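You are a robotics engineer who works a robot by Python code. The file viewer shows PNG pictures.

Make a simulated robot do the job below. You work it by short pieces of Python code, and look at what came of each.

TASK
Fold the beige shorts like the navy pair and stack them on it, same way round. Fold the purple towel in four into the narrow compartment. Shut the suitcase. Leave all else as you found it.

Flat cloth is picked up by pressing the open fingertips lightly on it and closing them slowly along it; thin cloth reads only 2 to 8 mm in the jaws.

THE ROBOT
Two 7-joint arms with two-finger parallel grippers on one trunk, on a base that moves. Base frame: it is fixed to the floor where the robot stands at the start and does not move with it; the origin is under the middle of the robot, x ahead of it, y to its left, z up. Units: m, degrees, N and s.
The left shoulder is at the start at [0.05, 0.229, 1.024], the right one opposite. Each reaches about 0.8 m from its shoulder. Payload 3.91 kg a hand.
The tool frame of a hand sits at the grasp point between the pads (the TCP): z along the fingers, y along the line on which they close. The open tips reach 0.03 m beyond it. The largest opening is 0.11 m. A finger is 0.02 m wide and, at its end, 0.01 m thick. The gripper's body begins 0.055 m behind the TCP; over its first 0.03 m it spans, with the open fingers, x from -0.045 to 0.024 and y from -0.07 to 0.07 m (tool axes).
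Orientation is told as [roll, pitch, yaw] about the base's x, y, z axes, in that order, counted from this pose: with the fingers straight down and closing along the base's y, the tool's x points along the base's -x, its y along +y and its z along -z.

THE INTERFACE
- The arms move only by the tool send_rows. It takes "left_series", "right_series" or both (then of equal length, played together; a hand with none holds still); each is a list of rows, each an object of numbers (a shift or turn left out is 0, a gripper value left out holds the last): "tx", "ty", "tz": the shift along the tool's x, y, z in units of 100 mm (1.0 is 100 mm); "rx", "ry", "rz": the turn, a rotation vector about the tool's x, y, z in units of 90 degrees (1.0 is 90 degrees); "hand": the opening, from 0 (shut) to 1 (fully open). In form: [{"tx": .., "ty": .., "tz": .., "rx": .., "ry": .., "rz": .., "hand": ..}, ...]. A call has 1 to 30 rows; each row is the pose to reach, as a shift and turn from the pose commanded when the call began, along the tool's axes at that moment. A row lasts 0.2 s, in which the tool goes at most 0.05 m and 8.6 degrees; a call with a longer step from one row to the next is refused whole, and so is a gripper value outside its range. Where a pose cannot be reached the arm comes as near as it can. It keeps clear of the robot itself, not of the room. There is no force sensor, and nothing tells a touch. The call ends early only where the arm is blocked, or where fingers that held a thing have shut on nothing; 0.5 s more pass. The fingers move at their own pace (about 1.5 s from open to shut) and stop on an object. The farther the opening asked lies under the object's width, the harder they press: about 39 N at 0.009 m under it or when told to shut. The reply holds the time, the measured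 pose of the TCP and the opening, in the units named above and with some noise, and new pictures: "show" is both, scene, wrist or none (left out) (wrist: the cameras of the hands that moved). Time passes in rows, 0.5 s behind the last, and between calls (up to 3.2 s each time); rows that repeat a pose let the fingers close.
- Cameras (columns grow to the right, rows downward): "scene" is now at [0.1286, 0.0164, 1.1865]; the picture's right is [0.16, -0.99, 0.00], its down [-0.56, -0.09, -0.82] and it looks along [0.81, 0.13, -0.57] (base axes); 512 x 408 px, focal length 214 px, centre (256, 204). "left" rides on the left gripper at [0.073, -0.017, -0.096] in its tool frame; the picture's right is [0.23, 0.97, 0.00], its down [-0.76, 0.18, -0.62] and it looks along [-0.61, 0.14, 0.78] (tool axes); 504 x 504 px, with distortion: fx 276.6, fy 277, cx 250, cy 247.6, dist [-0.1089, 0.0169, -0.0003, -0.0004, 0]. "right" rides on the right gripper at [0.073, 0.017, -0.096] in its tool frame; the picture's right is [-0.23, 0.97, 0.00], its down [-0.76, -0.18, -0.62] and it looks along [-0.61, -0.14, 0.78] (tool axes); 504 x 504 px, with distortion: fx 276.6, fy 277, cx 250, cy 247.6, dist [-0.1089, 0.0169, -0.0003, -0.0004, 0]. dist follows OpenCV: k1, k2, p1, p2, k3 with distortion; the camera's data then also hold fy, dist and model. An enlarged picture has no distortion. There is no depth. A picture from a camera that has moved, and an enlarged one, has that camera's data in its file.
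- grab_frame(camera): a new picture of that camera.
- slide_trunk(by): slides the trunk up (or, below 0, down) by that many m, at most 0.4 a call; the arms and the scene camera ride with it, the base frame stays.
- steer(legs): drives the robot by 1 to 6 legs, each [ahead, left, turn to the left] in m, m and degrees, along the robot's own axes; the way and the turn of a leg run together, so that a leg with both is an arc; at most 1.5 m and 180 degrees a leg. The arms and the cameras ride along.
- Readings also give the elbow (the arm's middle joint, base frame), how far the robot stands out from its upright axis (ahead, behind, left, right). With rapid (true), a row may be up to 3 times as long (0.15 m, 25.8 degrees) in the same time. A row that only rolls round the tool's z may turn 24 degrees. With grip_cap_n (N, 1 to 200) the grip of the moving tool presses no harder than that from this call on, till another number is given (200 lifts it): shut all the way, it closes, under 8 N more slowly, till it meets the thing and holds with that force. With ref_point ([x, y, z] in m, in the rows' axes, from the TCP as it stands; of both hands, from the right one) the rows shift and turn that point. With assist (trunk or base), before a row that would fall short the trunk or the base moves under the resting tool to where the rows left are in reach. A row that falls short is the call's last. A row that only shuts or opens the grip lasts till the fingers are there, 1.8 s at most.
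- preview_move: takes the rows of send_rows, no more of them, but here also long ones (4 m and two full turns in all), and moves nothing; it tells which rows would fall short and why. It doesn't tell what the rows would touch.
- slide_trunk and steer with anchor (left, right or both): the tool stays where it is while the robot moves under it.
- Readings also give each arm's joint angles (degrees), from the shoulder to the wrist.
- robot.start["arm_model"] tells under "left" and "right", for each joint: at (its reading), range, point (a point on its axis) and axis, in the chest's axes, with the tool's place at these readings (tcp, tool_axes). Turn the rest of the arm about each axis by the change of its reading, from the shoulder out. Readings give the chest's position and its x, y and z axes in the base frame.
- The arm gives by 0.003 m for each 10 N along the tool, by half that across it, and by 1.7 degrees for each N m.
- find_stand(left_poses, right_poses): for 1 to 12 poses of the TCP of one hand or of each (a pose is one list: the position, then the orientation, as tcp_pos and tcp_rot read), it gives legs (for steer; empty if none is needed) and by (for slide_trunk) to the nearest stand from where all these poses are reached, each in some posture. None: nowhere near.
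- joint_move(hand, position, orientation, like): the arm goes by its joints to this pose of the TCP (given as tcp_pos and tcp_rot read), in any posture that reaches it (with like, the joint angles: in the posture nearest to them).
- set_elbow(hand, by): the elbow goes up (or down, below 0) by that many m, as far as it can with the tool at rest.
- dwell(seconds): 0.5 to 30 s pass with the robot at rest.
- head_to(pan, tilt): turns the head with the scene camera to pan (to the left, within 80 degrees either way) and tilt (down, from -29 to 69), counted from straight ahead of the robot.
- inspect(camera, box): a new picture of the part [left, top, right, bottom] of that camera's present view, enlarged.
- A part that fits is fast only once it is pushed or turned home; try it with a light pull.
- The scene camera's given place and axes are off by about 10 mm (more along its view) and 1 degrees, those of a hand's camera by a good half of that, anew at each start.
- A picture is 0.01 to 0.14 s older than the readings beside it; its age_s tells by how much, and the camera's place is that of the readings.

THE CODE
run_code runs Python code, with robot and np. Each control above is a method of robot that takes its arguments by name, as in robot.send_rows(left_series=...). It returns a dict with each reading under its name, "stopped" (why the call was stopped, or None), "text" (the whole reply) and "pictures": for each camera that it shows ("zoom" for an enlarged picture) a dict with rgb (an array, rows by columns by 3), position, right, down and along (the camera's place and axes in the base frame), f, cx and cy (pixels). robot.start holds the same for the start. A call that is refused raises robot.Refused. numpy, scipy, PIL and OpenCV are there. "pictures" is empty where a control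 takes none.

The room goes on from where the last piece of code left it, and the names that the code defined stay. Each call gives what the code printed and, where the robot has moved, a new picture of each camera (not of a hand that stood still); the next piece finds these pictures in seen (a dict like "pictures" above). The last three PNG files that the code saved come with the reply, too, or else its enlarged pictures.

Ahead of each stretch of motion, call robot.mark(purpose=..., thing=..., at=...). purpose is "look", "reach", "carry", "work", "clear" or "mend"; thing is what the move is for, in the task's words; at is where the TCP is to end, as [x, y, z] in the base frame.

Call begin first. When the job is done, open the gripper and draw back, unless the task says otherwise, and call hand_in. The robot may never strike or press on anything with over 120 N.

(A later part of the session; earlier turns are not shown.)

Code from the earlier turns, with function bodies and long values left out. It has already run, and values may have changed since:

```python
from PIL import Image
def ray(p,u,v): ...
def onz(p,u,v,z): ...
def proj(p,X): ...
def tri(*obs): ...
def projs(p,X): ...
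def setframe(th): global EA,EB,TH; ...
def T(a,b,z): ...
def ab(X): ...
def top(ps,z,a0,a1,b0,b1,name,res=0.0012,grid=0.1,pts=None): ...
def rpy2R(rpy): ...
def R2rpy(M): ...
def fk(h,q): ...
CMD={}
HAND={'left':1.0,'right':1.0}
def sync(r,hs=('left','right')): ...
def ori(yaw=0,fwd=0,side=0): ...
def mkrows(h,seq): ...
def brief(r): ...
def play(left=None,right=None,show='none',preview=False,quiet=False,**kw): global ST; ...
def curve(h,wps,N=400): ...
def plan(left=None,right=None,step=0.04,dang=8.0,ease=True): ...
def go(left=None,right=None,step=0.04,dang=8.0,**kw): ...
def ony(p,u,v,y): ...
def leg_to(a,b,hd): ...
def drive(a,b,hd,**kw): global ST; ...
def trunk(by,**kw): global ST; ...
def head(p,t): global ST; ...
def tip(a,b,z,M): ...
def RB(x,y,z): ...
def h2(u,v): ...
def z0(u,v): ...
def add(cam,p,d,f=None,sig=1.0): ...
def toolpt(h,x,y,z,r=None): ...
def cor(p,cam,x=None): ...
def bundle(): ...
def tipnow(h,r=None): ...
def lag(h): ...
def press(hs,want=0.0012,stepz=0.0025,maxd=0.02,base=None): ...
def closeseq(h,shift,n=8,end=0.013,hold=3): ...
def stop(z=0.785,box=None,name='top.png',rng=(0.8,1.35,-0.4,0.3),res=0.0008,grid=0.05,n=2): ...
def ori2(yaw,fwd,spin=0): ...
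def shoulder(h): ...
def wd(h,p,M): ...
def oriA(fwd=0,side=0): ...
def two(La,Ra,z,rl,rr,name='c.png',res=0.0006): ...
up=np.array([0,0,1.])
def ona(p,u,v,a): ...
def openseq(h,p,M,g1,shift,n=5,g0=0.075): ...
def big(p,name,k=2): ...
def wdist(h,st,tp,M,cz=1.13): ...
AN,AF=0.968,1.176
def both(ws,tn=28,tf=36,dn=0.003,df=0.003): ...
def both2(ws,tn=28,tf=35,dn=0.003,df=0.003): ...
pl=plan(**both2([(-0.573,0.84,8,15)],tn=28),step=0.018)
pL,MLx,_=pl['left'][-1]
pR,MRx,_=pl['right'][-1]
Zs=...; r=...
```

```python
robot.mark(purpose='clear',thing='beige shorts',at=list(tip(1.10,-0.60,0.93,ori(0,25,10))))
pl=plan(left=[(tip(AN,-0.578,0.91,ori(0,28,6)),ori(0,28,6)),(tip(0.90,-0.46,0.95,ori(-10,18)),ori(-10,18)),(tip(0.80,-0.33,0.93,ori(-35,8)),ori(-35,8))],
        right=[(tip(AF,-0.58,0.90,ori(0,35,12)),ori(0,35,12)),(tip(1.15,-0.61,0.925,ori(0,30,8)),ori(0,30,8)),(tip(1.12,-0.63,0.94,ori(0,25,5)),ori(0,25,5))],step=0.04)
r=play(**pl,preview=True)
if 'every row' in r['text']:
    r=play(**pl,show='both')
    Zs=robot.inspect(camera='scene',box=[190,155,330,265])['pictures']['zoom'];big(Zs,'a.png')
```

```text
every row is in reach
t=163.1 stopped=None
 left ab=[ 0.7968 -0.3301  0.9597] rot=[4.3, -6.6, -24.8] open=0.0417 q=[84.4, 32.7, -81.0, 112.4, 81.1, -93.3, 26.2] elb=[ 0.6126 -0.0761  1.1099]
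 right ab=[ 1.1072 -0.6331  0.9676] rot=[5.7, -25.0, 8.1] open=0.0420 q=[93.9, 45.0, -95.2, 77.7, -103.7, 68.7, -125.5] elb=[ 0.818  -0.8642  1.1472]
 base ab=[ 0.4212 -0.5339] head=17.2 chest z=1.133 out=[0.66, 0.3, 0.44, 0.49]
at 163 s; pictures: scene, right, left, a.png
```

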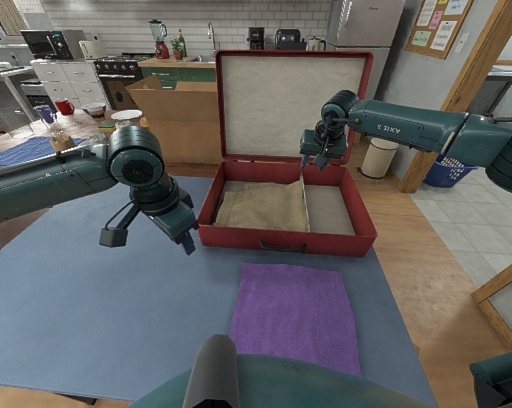

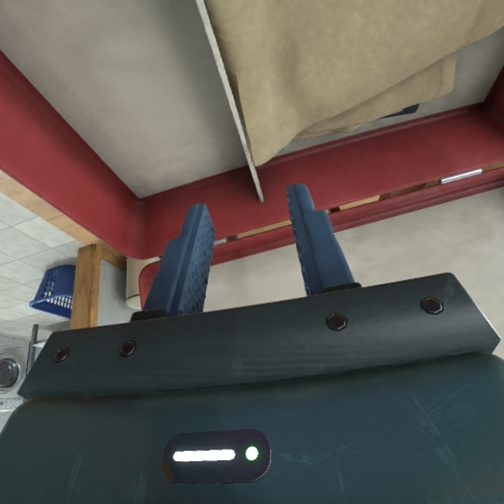

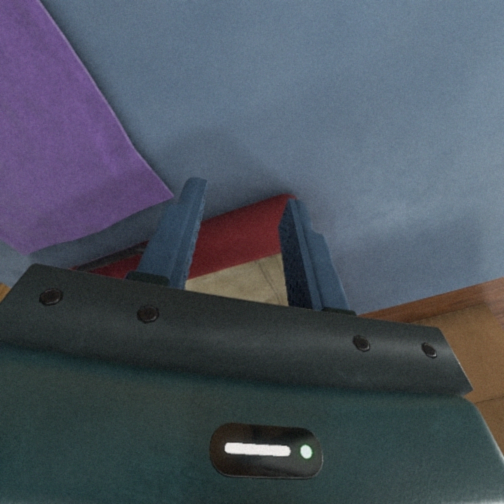

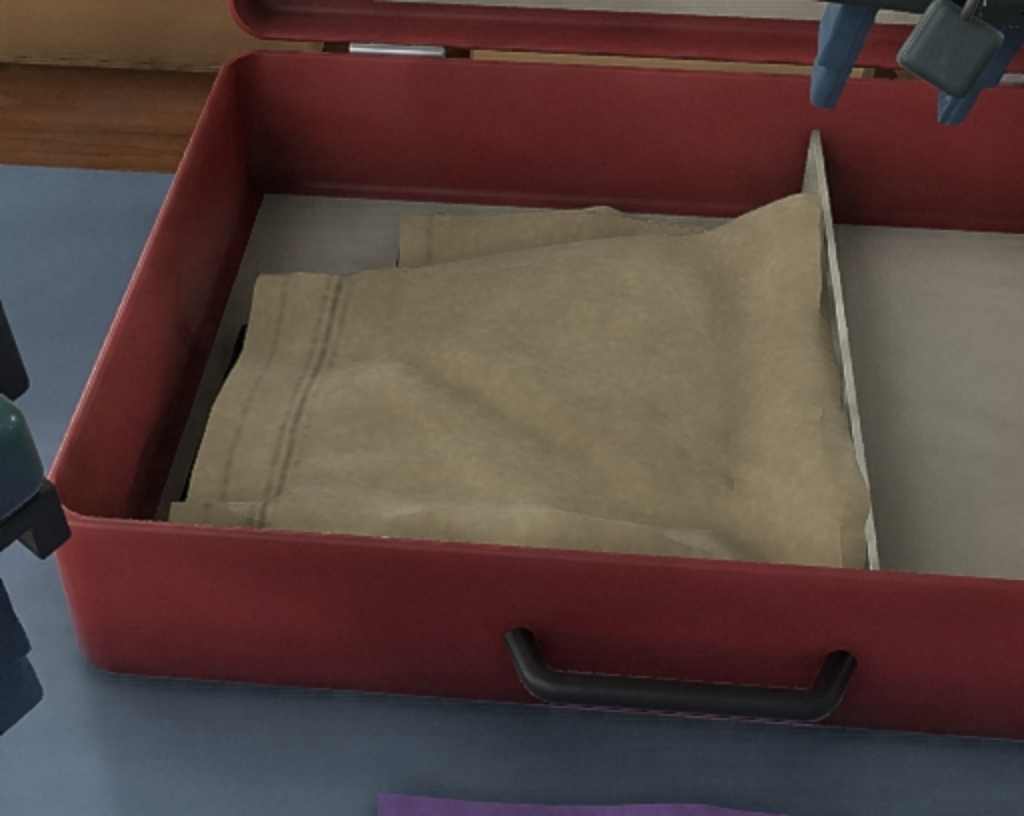

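```python
Rc=cor(seen['right'],'right');Sc=cor(Zs,'scene')
print('div top',[(ab(X),e) for X,e in[tri((Rc,262,201),(Sc,*h2(815,130)))]],ab(onz(Rc,200,2,0.842)),ab(onz(Rc,238,110,0.842)),ab(onz(Sc,*h2(872,560),0.842)))
print('fold far',[(ab(X),e) for X,e in[tri((Rc,256,166),(Sc,*h2(812,194)))]])
print('hem',[(ab(X),e) for X,e in[tri((Rc,452,90),(Sc,*h2(400,215)))]])
_=top([Sc],0.80,0.85,1.3,-0.8,-0.25,'b.png',res=0.0007,grid=0.05)
Z_r=robot.inspect(camera='right',box=[190,0,480,220])['pictures']['zoom'];Image.fromarray(Z_r['rgb'][::-1,::-1]).resize((1008,1008),Image.BICUBIC).save('a.png')
```

```text
div top [(array([ 1.2637, -0.6245,  0.8305]), [0.0007, 0.0007])] [ 1.0555 -0.6247  0.842 ] [ 1.1295 -0.6216  0.842 ] [ 0.9418 -0.6225  0.842 ]
fold far [(array([ 1.2118, -0.6203,  0.8239]), [0.0005, 0.0005])]
hem [(array([ 1.1926, -0.4089,  0.8118]), [0.0002, 0.0002])]
at 163 s; pictures: b.png, a.png
```

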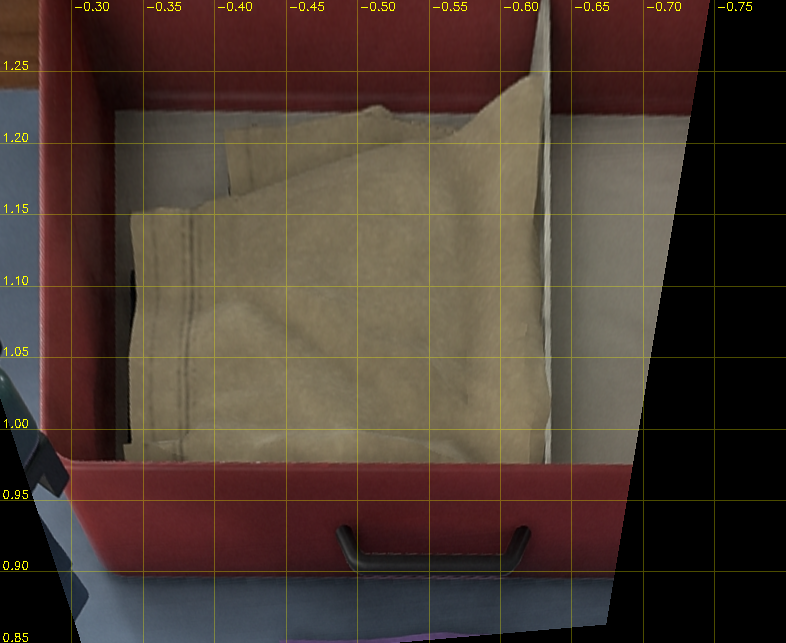

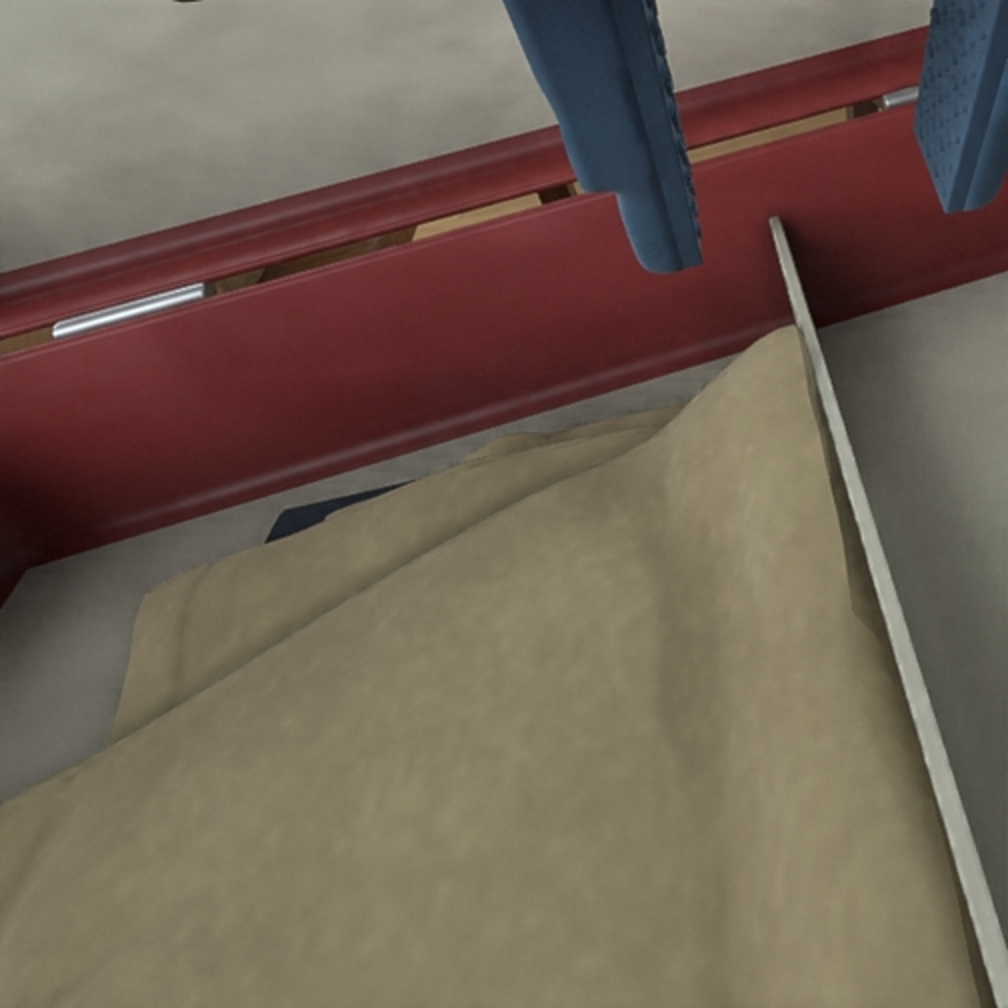

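```python
MP=ori(-90,0,-6)
pl=plan(right=[(tip(1.06,-0.60,0.885,MP),MP,1.0),(tip(1.06,-0.602,0.84,MP),MP,1.0),(tip(1.06,-0.599,0.812,MP),MP,1.0)],
        left=[(tip(0.80,-0.36,0.92,ori(-80,0)),ori(-80,0),0.45),(tip(0.80,-0.37,0.92,ori(-86,0)),ori(-86,0),0.45),(tip(0.80,-0.375,0.92,ori(-90,0)),ori(-90,0),0.45)],step=0.02,dang=8.4)
r=play(**pl,preview=True)
if 'every row' in r['text']:
    robot.mark(purpose='work',thing='beige shorts',at=list(pl['right'][-1][0]))
    r=play(**pl,show='both')
    print(tipnow('right'),lag('right'))
    Zs=robot.inspect(camera='scene',box=[190,155,330,265])['pictures']['zoom'];big(Zs,'a.png')
```

```text
every row is in reach
t=166.7 stopped=None
 left ab=[ 0.8007 -0.375   0.9503] rot=[-0.1, -0.2, -79.4] open=0.0476 q=[84.6, 22.6, -82.6, 103.6, 86.5, -96.2, -26.7] elb=[ 0.6495 -0.1176  1.1089]
 right ab=[ 1.0597 -0.5959  0.8427] rot=[-0.1, -5.9, -79.1] open=0.1095 q=[80.9, 27.3, -93.1, 55.3, -96.6, 83.8, -44.1] elb=[ 0.8391 -0.7737  1.088 ]
 base ab=[ 0.4212 -0.5338] head=17.2 chest z=1.133 out=[0.67, 0.3, 0.38, 0.41]
[ 1.0596 -0.599   0.8129] [-0.0003 -0.0001  0.0009]
at 167 s; pictures: scene, right, left, a.png
```

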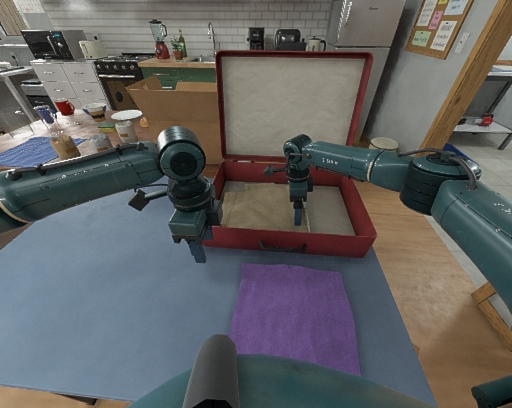

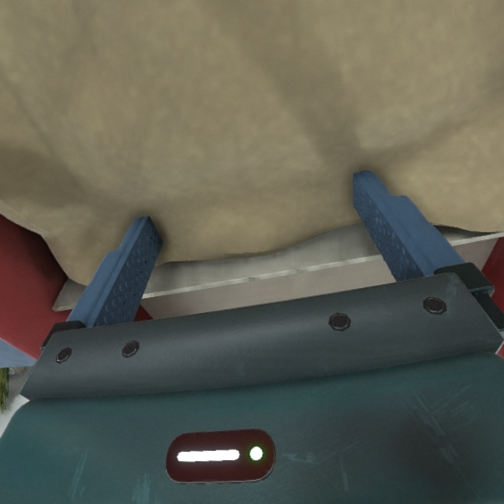

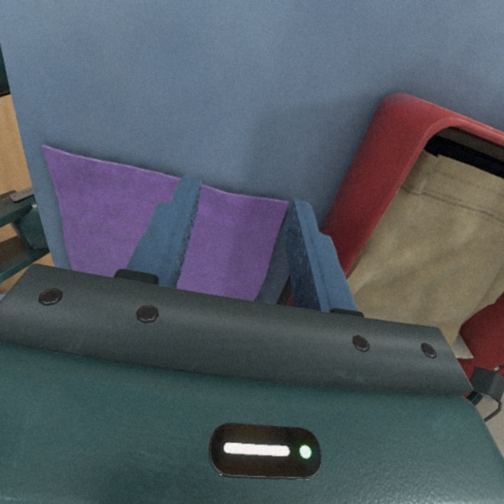

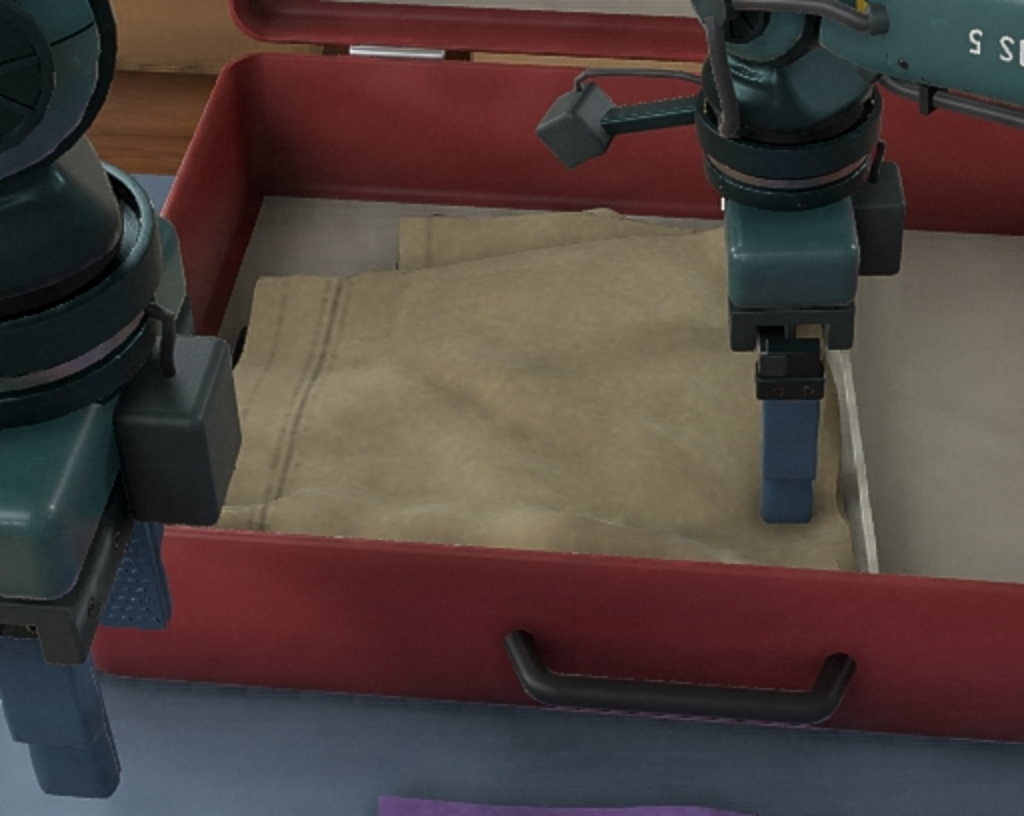

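```python
Sc=cor(seen['scene'],'scene');print('wooden thing on the floor at',ab(onz(Sc,474,300,0)),ab(onz(Sc,511,345,0)))
MA0=ori(-90,0)
robot.mark(purpose='clear',thing='beige shorts',at=list(tip(1.0,-0.66,0.92,MA0)))
r=go(right=[(tip(1.055,-0.60,0.89,MP),MP,0.9),(tip(1.0,-0.66,0.92,MA0),MA0,0.45)],step=0.04)
Zs=robot.inspect(camera='scene',box=[190,155,330,265])['pictures']['zoom'];big(Zs,'a.png')
robot.mark(purpose='reach',thing='purple towel',at=list(tip(0.73,-0.69,0.785,MA0)))
r=drive(0.25,-0.55,17)
ps=stop(0.779,rng=(0.52,0.95,-0.85,-0.3),res=0.0007)
```

```text
wooden thing on the floor at [ 1.247  -1.7596  0.    ] [ 1.0137 -1.791   0.    ]
t=168.6 stopped=None
 left ab=[ 0.8007 -0.3749  0.9502] rot=[-0.1, -0.2, -79.3] open=0.0476 q=[86.0, 22.7, -83.7, 103.6, 87.7, -95.3, -26.6] elb=[ 0.6496 -0.1164  1.112 ]
 right ab=[ 0.9995 -0.6596  0.9505] rot=[-0.2, 0.2, -79.5] open=0.0498 q=[91.8, 50.1, -90.9, 86.3, -88.6, 90.5, -36.5] elb=[ 0.8054 -0.8893  1.137 ]
 base ab=[ 0.4212 -0.5338] head=17.2 chest z=1.131 out=[0.58, 0.3, 0.38, 0.51]
leg [-0.168  0.035 -0.2  ] took 1.7
t=170.3 stopped=None
 left ab=[ 0.6292 -0.3907  0.9503] rot=[-0.1, -0.2, -79.4] open=0.0476 q=[86.0, 22.7, -83.7, 103.6, 87.7, -95.3, -26.6] elb=[ 0.4778 -0.132   1.113 ]
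 right ab=[ 0.8278 -0.6763  0.9507] rot=[0.0, 0.2, -79.5] open=0.0498 q=[91.8, 50.4, -91.0, 86.6, -88.8, 90.4, -36.4] elb=[ 0.6333 -0.9058  1.1369]
 base ab=[ 0.2485 -0.5462] head=17.2 chest z=1.131 out=[0.58, 0.3, 0.38, 0.51]
at 170 s; pictures: scene, right, left, a.png, top.png
```

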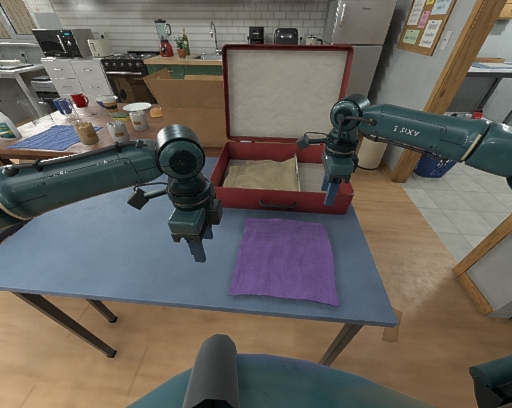

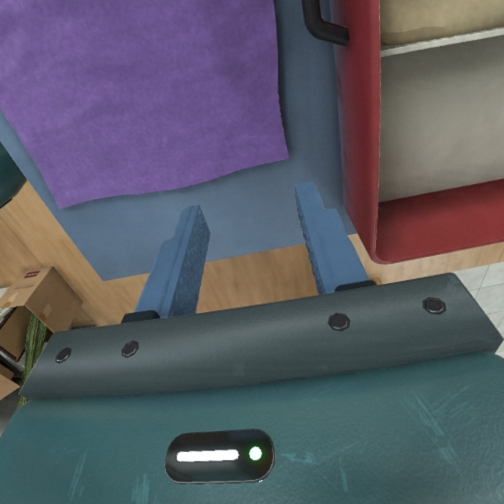

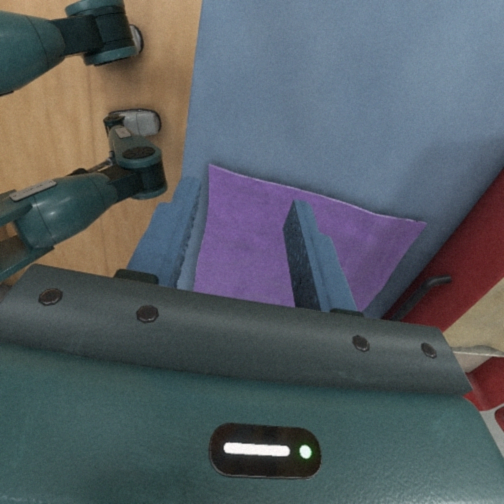

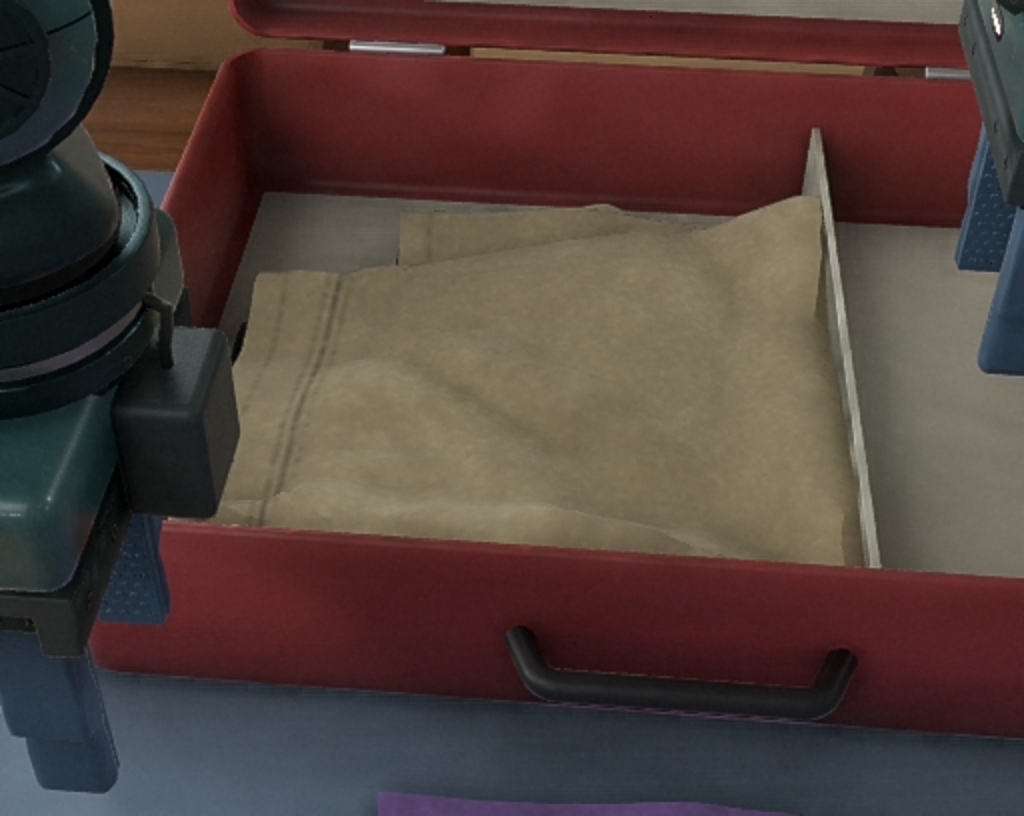

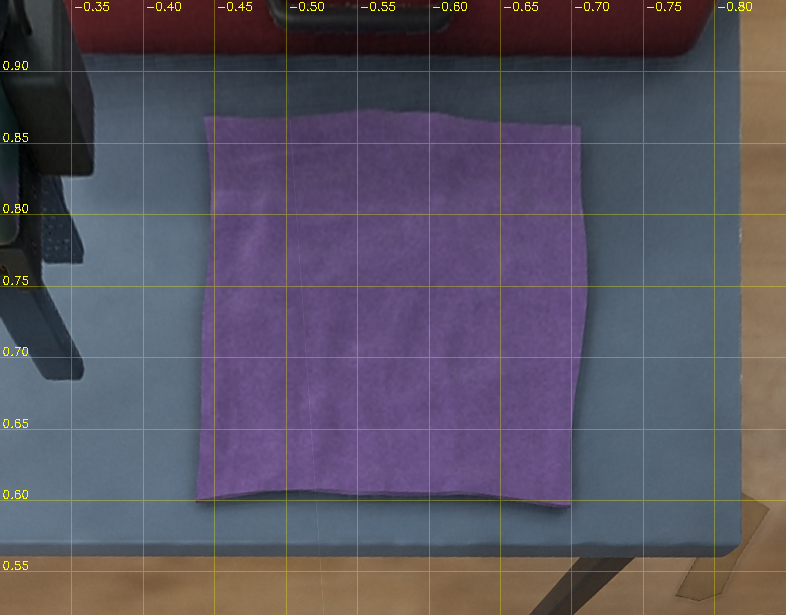

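```python
Lc=cor(seen['left'],'left');Rc=cor(seen['right'],'right')
print([ab(onz(Lc,*uv,0.78)) for uv in((209,164),(427,223))],[ab(onz(Rc,*uv,0.78)) for uv in((58,209),(288,158))])
aTl,aTr,bTl,bTr=0.734,0.731,-0.465,-0.689
g=0.042/0.11
pl=plan(left=[(tip(0.72,-0.455,0.84,MA0),MA0,g),(tip(aTl,bTl,0.788,MA0),MA0,g)],right=[(tip(0.745,-0.687,0.84,MA0),MA0,g),(tip(aTr,bTr,0.788,MA0),MA0,g)],step=0.03)
r=play(**pl,preview=True)
if 'every row' in r['text']:
    robot.mark(purpose='reach',thing='purple towel',at=list(tip(aTr,bTr,0.78,MA0)))
    r=play(**pl)
    base={h:lag(h)[2] for h in('left','right')};print(base,tipnow('left'),tipnow('right'))
    r=play(left=[(tip(aTl,bTl,0.7815,MA0)-up*base['left'],MA0,g)],right=[(tip(aTr,bTr,0.7805,MA0)-up*base['right'],MA0,g)],quiet=True)
    print(tipnow('left'),tipnow('right'),lag('left'),lag('right'))
    press([h for h in base if lag(h)[2]-base[h]<0.002],want=0.002,stepz=0.002,maxd=0.0079,base=base)
```

```text
[array([ 0.599 , -0.4329,  0.78  ]), array([ 0.8661, -0.4423,  0.78  ])] [array([ 0.5918, -0.7004,  0.78  ]), array([ 0.8606, -0.7069,  0.78  ])]
every row is in reach
t=173.2 stopped=None
 left ab=[ 0.7334 -0.4648  0.8179] rot=[0.1, -0.1, -79.4] open=0.0417 q=[75.5, -1.9, -91.9, 62.6, 77.7, -82.0, -41.6] elb=[ 0.5219 -0.2556  1.0529]
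 right ab=[ 0.7315 -0.6889  0.8185] rot=[0.0, 0.0, -79.6] open=0.0428 q=[77.0, 59.3, -96.7, 107.2, -101.9, 75.1, -22.7] elb=[ 0.6009 -0.9478  1.0899]
 base ab=[ 0.2483 -0.5526] head=17.0 chest z=1.131 out=[0.55, 0.3, 0.3, 0.55]
{'left': np.float64(-0.00010000000000010001), 'right': np.float64(0.0004999999999998339)} [ 0.7335 -0.4649  0.7879] [ 0.7315 -0.6889  0.7885]
  off right [0.0005 0.0004 0.003 ]
[ 0.7334 -0.4649  0.7834] [ 0.7316 -0.6886  0.783 ] [-0.0007  0.      0.0018] [0.0004 0.0005 0.003 ]
  off left [-0.0006  0.0002  0.0033]
left cmd tip z 0.7796 tip [ 0.7335 -0.4649  0.7829] lag 0.0034 [0.1, -0.1, -79.4] 1.1315
at 175 s; pictures: scene, right, left
```

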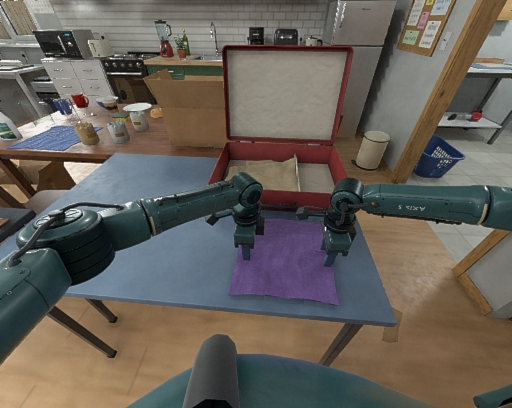

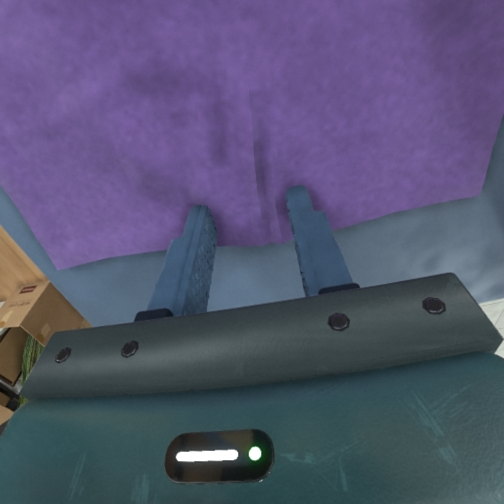

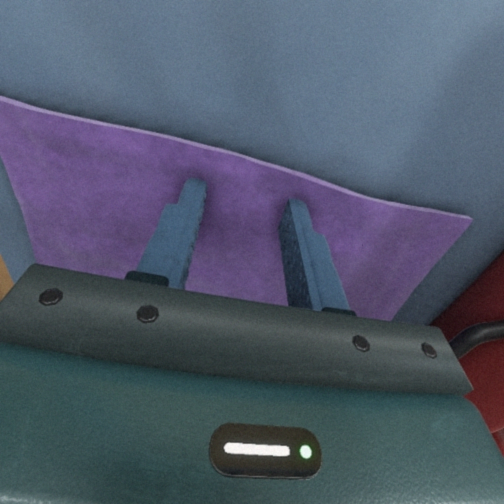

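```python
robot.mark(purpose='work',thing='purple towel',at=list(tip(0.81,bTr,0.915,MA0)))
r=play(left=closeseq('left',up*0.001,n=6,hold=2),right=closeseq('right',up*0.0005,n=6,hold=2))
if min(r['left_opening'],r['right_opening'])>0.0015:
    Mt=oriA(10)
    r=go(left=[(tip(0.745,bTl,0.86,oriA(3)),oriA(3)),(tip(0.815,bTl,0.918,Mt),Mt)],right=[(tip(0.745,bTr,0.86,oriA(3)),oriA(3)),(tip(0.815,bTr,0.918,Mt),Mt)],step=0.025,show='both')
    Zs=robot.inspect(camera='scene',box=[200,160,380,300])['pictures']['zoom'];big(Zs,'a.png')
```

```text
t=182.6 stopped=None
 left ab=[ 0.7337 -0.4653  0.8129] rot=[0.2, -0.2, -79.5] open=0.0073 q=[74.9, -2.1, -92.0, 62.0, 77.3, -81.5, -42.0] elb=[ 0.5216 -0.2573  1.05  ]
 right ab=[ 0.7319 -0.6887  0.8134] rot=[0.0, 0.1, -79.7] open=0.0062 q=[76.3, 59.0, -96.7, 106.5, -102.3, 74.4, -22.9] elb=[ 0.6012 -0.9457  1.087 ]
 base ab=[ 0.2483 -0.5526] head=17.0 chest z=1.131 out=[0.55, 0.3, 0.3, 0.55]
  off right [0.0009 0.0003 0.0029]
t=185.4 stopped=None
 left ab=[ 0.8097 -0.4652  0.9477] rot=[10.1, -0.1, -79.4] open=0.0070 q=[87.8, -7.8, -85.0, 50.3, 78.4, -84.9, -49.2] elb=[ 0.536  -0.2845  1.1229]
 right ab=[ 0.8105 -0.6894  0.9483] rot=[9.9, 0.0, -79.5] open=0.0062 q=[90.8, 57.8, -90.5, 100.7, -98.2, 85.2, -29.5] elb=[ 0.6107 -0.9397  1.1351]
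 base ab=[ 0.2483 -0.5526] head=17.0 chest z=1.133 out=[0.61, 0.3, 0.3, 0.54]
at 187 s; pictures: scene, right, left, a.png
```

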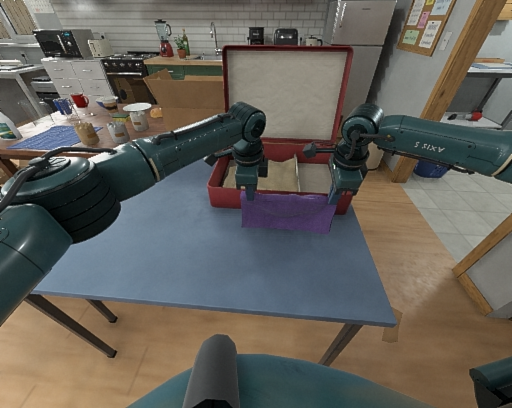

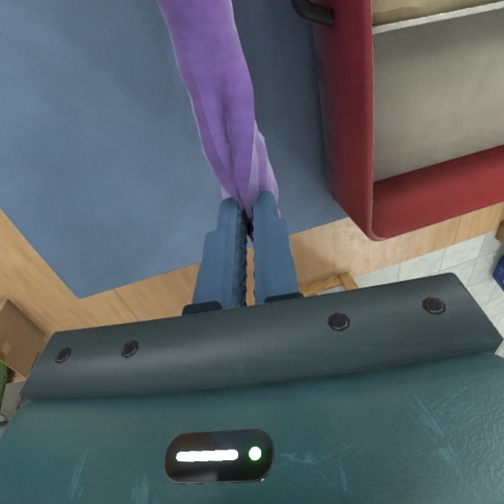

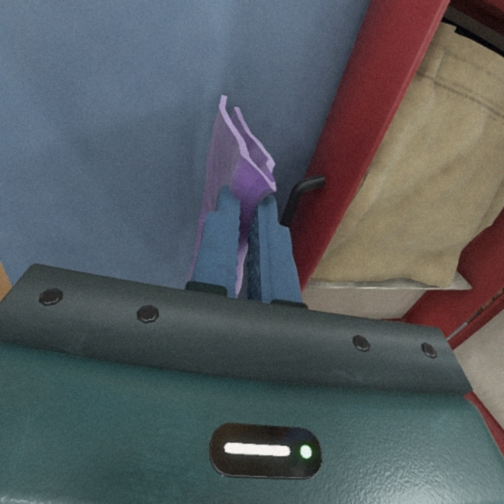

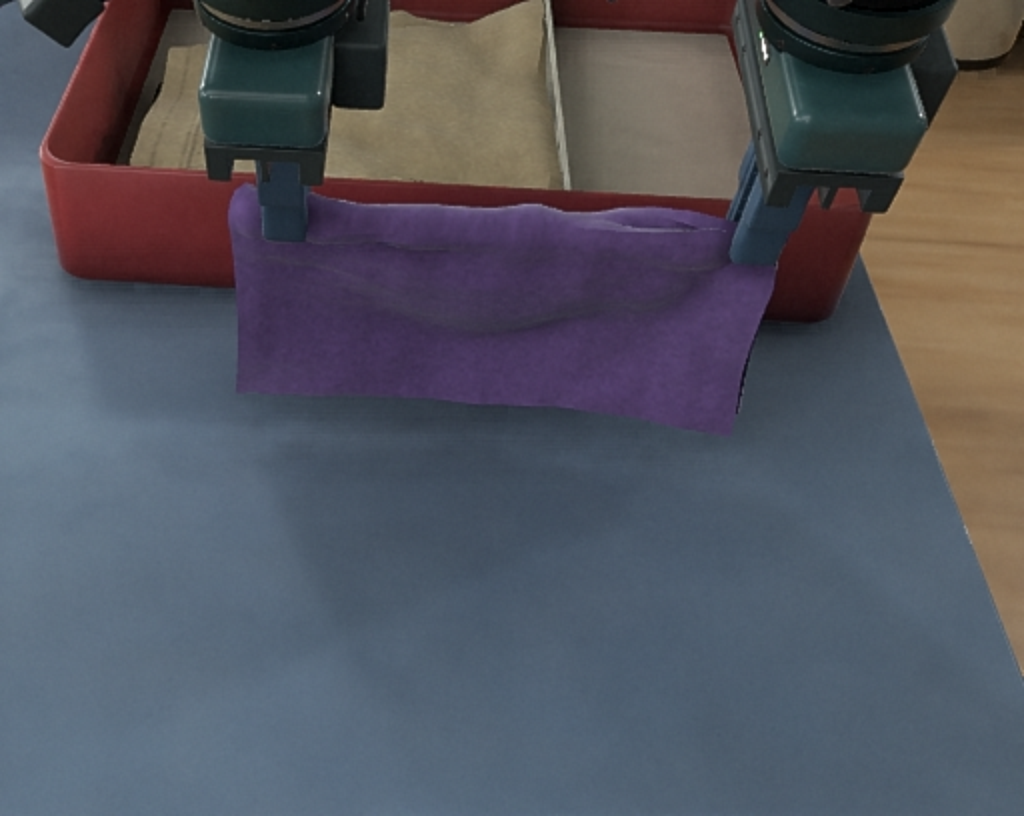

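```python
W=[(0.822,0.912,25),(0.80,0.886,32),(0.765,0.866,38),(0.728,0.836,43),(0.70,0.809,45),(0.68,0.804,45)]
pl=plan(left=[(tip(a,bTl+0.001,z,oriA(t)),oriA(t)) for a,z,t in W],right=[(tip(a,bTr-0.001,z,oriA(t)),oriA(t)) for a,z,t in W],step=0.016,dang=6)
r=play(**pl,preview=True)
if 'every row' in r['text']:
    robot.mark(purpose='work',thing='purple towel',at=list(pl['right'][-1][0]))
    r=play(**pl,show='both')
    Zs=robot.inspect(camera='scene',box=[200,180,380,320])['pictures']['zoom'];big(Zs,'a.png')
```

```text
right hand would fall short: row 14, 15, 16 (row 14: joint 3, 5 at its end (1 is at the shoulder); short by 0.009 m and 1.0 degrees; another posture of the arm reaches the last pose; with assist the robot looks for a place from which the rows are in reach)
at 187 s; pictures: scene
```

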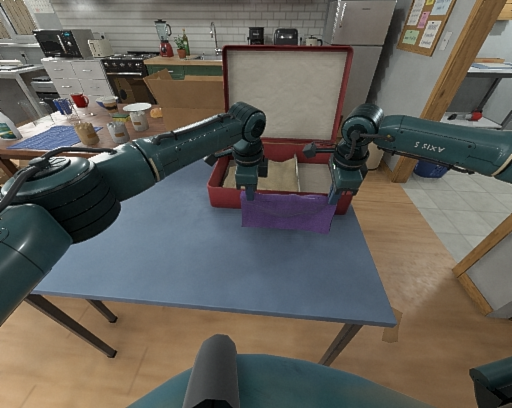

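```python
for tt in(40,36,32):
    W=[(0.835,0.912,22),(0.813,0.886,28),(0.778,0.866,min(tt,33)),(0.741,0.836,tt),(0.713,0.809,tt),(0.695,0.803,tt)]
    pl=plan(left=[(tip(a,bTl+0.001,z,oriA(t)),oriA(t)) for a,z,t in W],right=[(tip(a,bTr-0.001,z,oriA(t)),oriA(t)) for a,z,t in W],step=0.016,dang=6)
    r=play(**pl,preview=True)
    if 'every row' in r['text']: break
if 'every row' in r['text']:
    print(tt)
    robot.mark(purpose='work',thing='purple towel',at=list(pl['right'][-1][0]))
    r=play(**pl,show='both')
    Zs=robot.inspect(camera='scene',box=[200,180,380,320])['pictures']['zoom'];big(Zs,'a.png')
```

```text
every row is in reach
40
t=190.4 stopped=None
 left ab=[ 0.676  -0.4642  0.8251] rot=[39.9, 0.1, -79.4] open=0.0042 q=[75.0, 12.9, -105.8, 107.4, 28.7, -74.7, 2.2] elb=[ 0.4931 -0.1799  1.0459]
 right ab=[ 0.6754 -0.6898  0.8262] rot=[39.8, 0.2, -79.2] open=0.0050 q=[85.9, 60.9, -127.6, 138.0, -163.8, 78.7, 25.2] elb=[ 0.5964 -0.956   1.107 ]
 base ab=[ 0.2483 -0.5526] head=17.0 chest z=1.131 out=[0.47, 0.3, 0.33, 0.56]
at 190 s; pictures: scene, right, left, a.png
```

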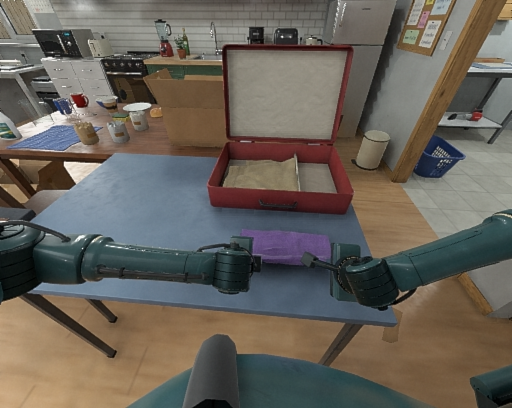

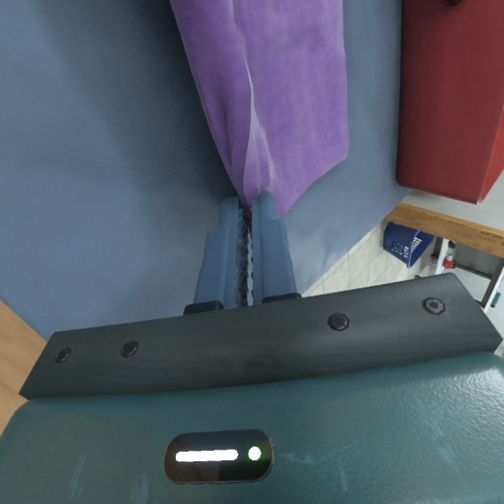

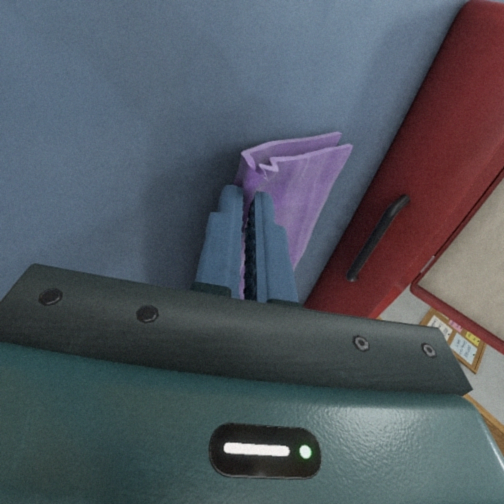

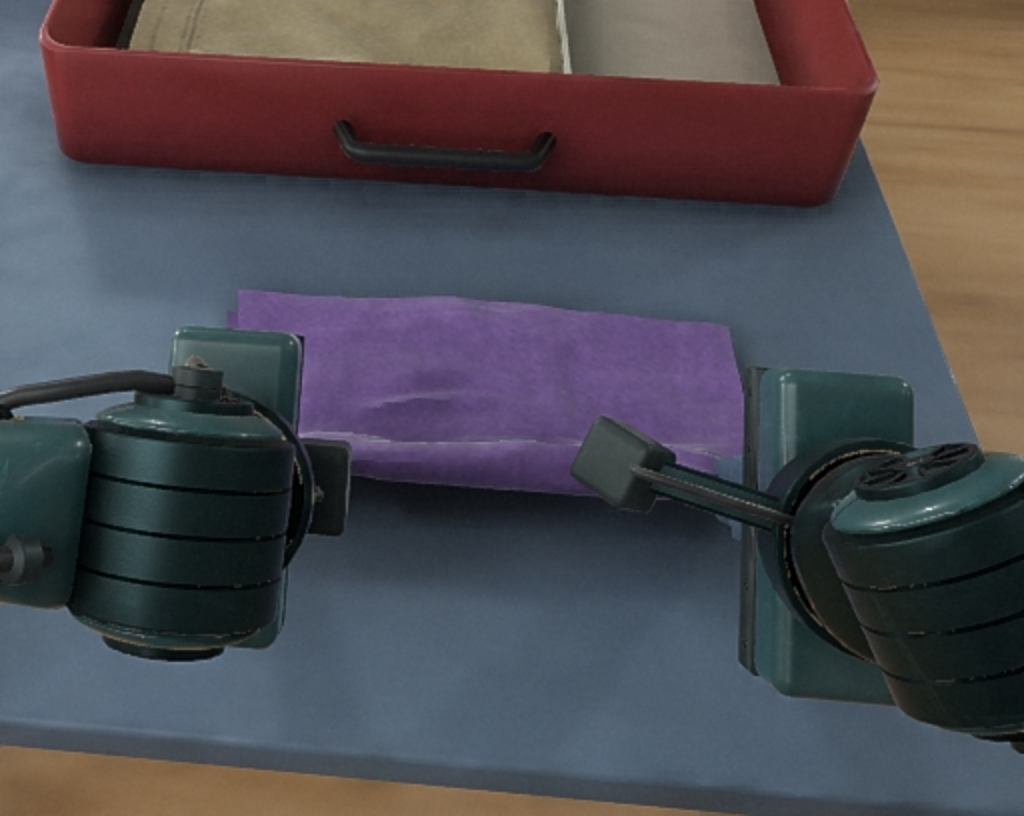

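```python
Mr=oriA(40)
robot.mark(purpose='clear',thing='purple towel',at=list(tip(0.70,bTr,0.87,oriA(25))))
ls=[(tip(0.695+0.002*i,bTl+0.001,0.803+0.002*i,Mr),Mr,g) for i,g in zip((1,2,3,3),(0.14,0.24,0.32,0.32))]
rs=[(tip(0.695+0.002*i,bTr-0.001,0.803+0.002*i,Mr),Mr,g) for i,g in zip((1,2,3,3),(0.14,0.24,0.32,0.32))]
sv=dict(CMD),dict(HAND)
CMD['left']=ls[-1][:2];CMD['right']=rs[-1][:2];HAND['left']=HAND['right']=0.32
M00=ori(0,0)
pl=plan(left=[(tip(0.69,bTl+0.003,0.85,oriA(33)),oriA(33),0.32),(tip(0.68,-0.37,0.90,ori(-70,20)),ori(-70,20),0.4),(tip(0.62,-0.24,0.94,ori(-40,10)),ori(-40,10),0.5)],
        right=[(tip(0.69,bTr,0.85,oriA(32)),oriA(32),0.32),(tip(0.72,-0.65,0.875,ori(-50,14)),ori(-50,14),0.4),(tip(0.745,-0.575,0.85,M00),M00,0.46)],step=0.04,dang=8.4)
CMD.update(sv[0]);HAND.update(sv[1])
pl={'left':ls+pl['left'],'right':rs+pl['right']};print(len(pl['left']))
r=play(**pl,preview=True)
if 'every row' in r['text']:
    r=play(**pl,show='both')
    Zs=robot.inspect(camera='scene',box=[200,180,380,320])['pictures']['zoom'];big(Zs,'a.png')
    _=top(cor(r['pictures']['right'],'right'),0.786,0.6,0.9,-0.78,-0.38,'b.png',res=0.0005,grid=0.05)
```

```text
18
every row is in reach
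t=194.7 stopped=None
 left ab=[ 0.6148 -0.2405  0.9689] rot=[6.4, -7.6, -29.9] open=0.0549 q=[85.1, 50.2, -79.3, 114.5, 82.8, -90.8, 6.3] elb=[ 0.3644 -0.0365  1.1161]
 right ab=[ 0.7452 -0.575   0.8802] rot=[-0.1, 0.2, 10.7] open=0.0512 q=[100.5, 37.5, -115.3, 98.8, -84.1, 70.4, -104.5] elb=[ 0.657  -0.8444  1.17  ]
 base ab=[ 0.2483 -0.5526] head=17.0 chest z=1.131 out=[0.52, 0.3, 0.52, 0.47]
at 195 s; pictures: scene, right, left, a.png, b.png
```

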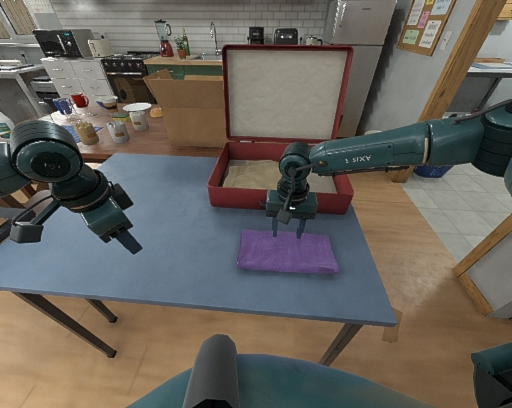

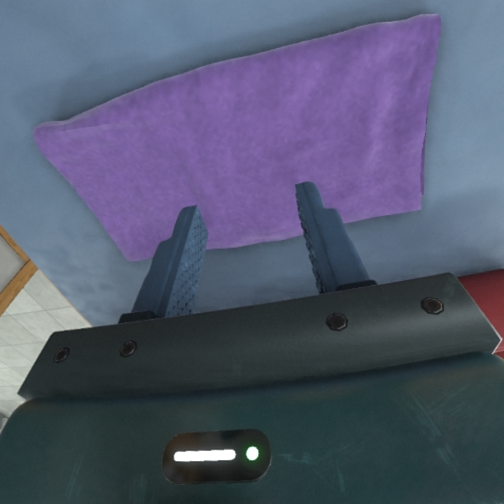

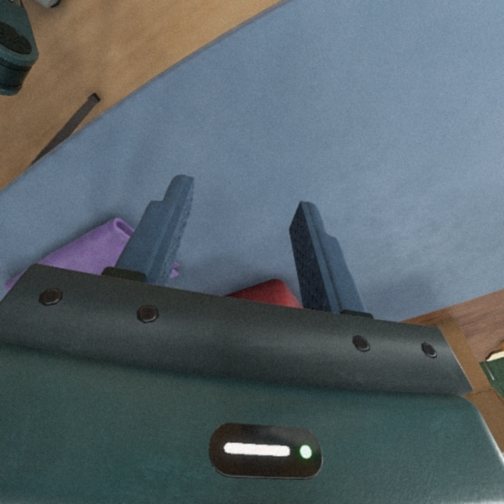

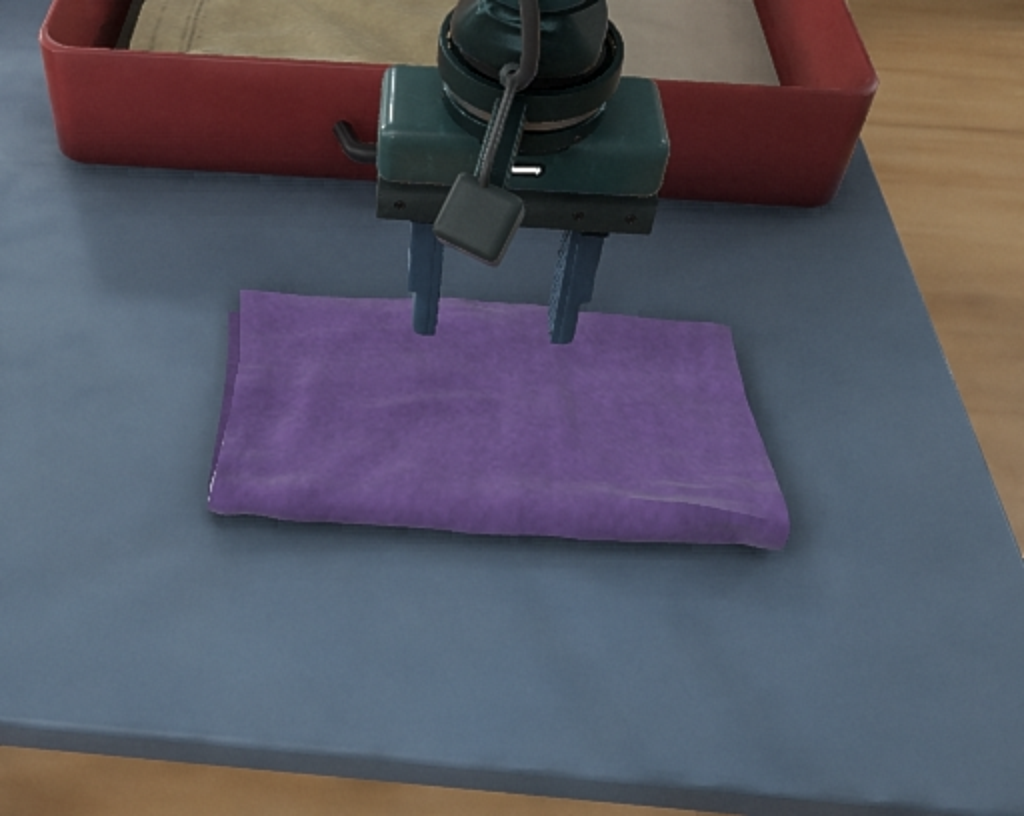

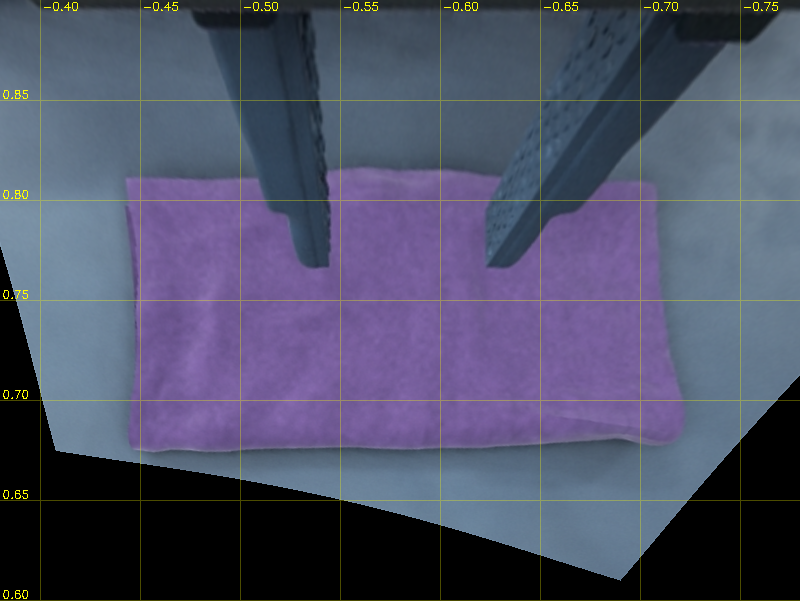

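```python
g=0.056/0.11;aT,bT=0.741,-0.574
robot.mark(purpose='reach',thing='purple towel',at=list(tip(aT,bT,0.785,M00)))
b0_=lag('right')[2]
r=go(right=[(tip(aT,bT,0.7835,M00)-up*b0_,M00,g)],step=0.02)
print(b0_,tipnow('right'),lag('right'))
if lag('right')[2]-b0_<0.002: press(['right'],want=0.002,stepz=0.002,maxd=0.0059,base={'right':b0_})
robot.mark(purpose='work',thing='purple towel',at=list(tip(aT,bT,0.92,M00)))
r=play(right=closeseq('right',up*0,n=8,hold=2),show='both')
```

```text
t=196.1 stopped=None
 left ab=[ 0.6149 -0.2404  0.9692] rot=[6.5, -7.6, -30.0] open=0.0549 q=[85.1, 50.1, -79.3, 114.4, 82.8, -90.8, 6.2] elb=[ 0.3645 -0.0365  1.1169]
 right ab=[ 0.7422 -0.5741  0.8156] rot=[-0.1, 0.1, 10.6] open=0.0557 q=[93.1, 35.3, -117.5, 95.8, -89.9, 64.3, -103.0] elb=[ 0.6624 -0.8319  1.136 ]
 base ab=[ 0.2483 -0.5526] head=17.0 chest z=1.131 out=[0.52, 0.3, 0.52, 0.46]
0.00019999999999997797 [ 0.7421 -0.5742  0.7856] [0.0012 0.0001 0.0023]
t=200.1 stopped=None
 left ab=[ 0.6148 -0.2402  0.969 ] rot=[6.5, -7.6, -29.9] open=0.0549 q=[85.1, 50.1, -79.3, 114.4, 82.8, -90.8, 6.2] elb=[ 0.3644 -0.0366  1.1159]
 right ab=[ 0.7419 -0.5732  0.8165] rot=[0.2, -0.1, 10.7] open=0.0092 q=[93.2, 35.5, -117.4, 96.1, -90.2, 64.1, -102.8] elb=[ 0.662  -0.833   1.1361]
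 base ab=[ 0.2483 -0.5526] head=17.0 chest z=1.131 out=[0.51, 0.3, 0.52, 0.46]
  off right [0.0009 0.0008 0.0032]
at 200 s; pictures: scene, right
```

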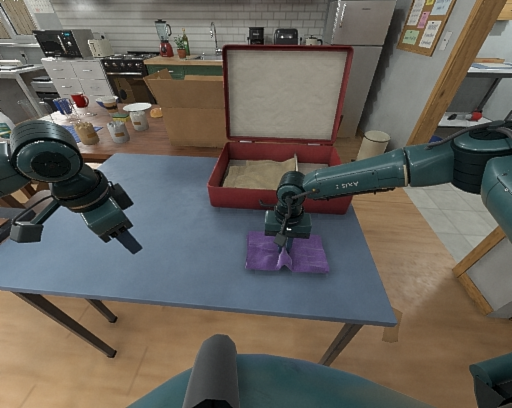

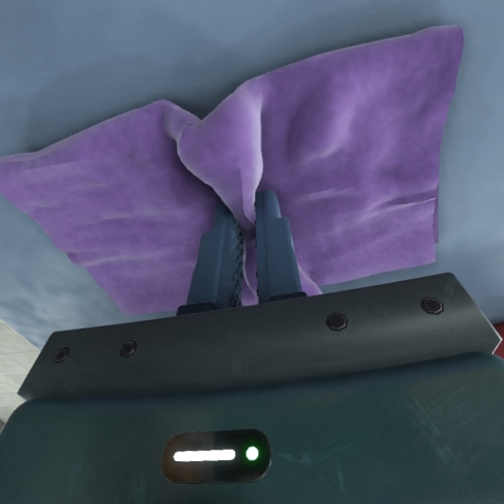

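```python
M15a=oriA(12)
pl=plan(right=[(tip(aT,bT,0.86,M00),M00),(tip(0.76,-0.60,0.94,ori(-20,3)),ori(-20,3)),(tip(0.86,-0.68,1.01,ori(-65,8)),ori(-65,8)),(tip(0.96,-0.70,1.015,M15a),M15a)],step=0.03,dang=8)
r=play(**pl,preview=True)
if 'every row' in r['text']:
    robot.mark(purpose='carry',thing='purple towel',at=list(tip(1.04,-0.70,0.81,oriA(38))))
    r=play(**pl,show='both')
    Zs=robot.inspect(camera='scene',box=[260,110,385,210])['pictures']['zoom'];big(Zs,'a.png')
    Z_r=robot.inspect(camera='right',box=[120,0,380,260])['pictures']['zoom'];big(Z_r,'b.png')
```

```text
every row is in reach
t=203.8 stopped=None
 left ab=[ 0.6152 -0.2403  0.9689] rot=[6.4, -7.6, -30.0] open=0.0549 q=[85.2, 50.1, -79.3, 114.4, 82.9, -90.9, 6.2] elb=[ 0.3644 -0.0366  1.1159]
 right ab=[ 0.954  -0.6993  1.0454] rot=[11.9, 0.0, -79.3] open=0.0081 q=[110.2, 35.9, -112.1, 52.7, -77.4, 82.1, -58.6] elb=[ 0.6488 -0.8387  1.2141]
 base ab=[ 0.2483 -0.5526] head=17.0 chest z=1.130 out=[0.68, 0.3, 0.52, 0.46]
at 205 s; pictures: scene, right, a.png, b.png
```

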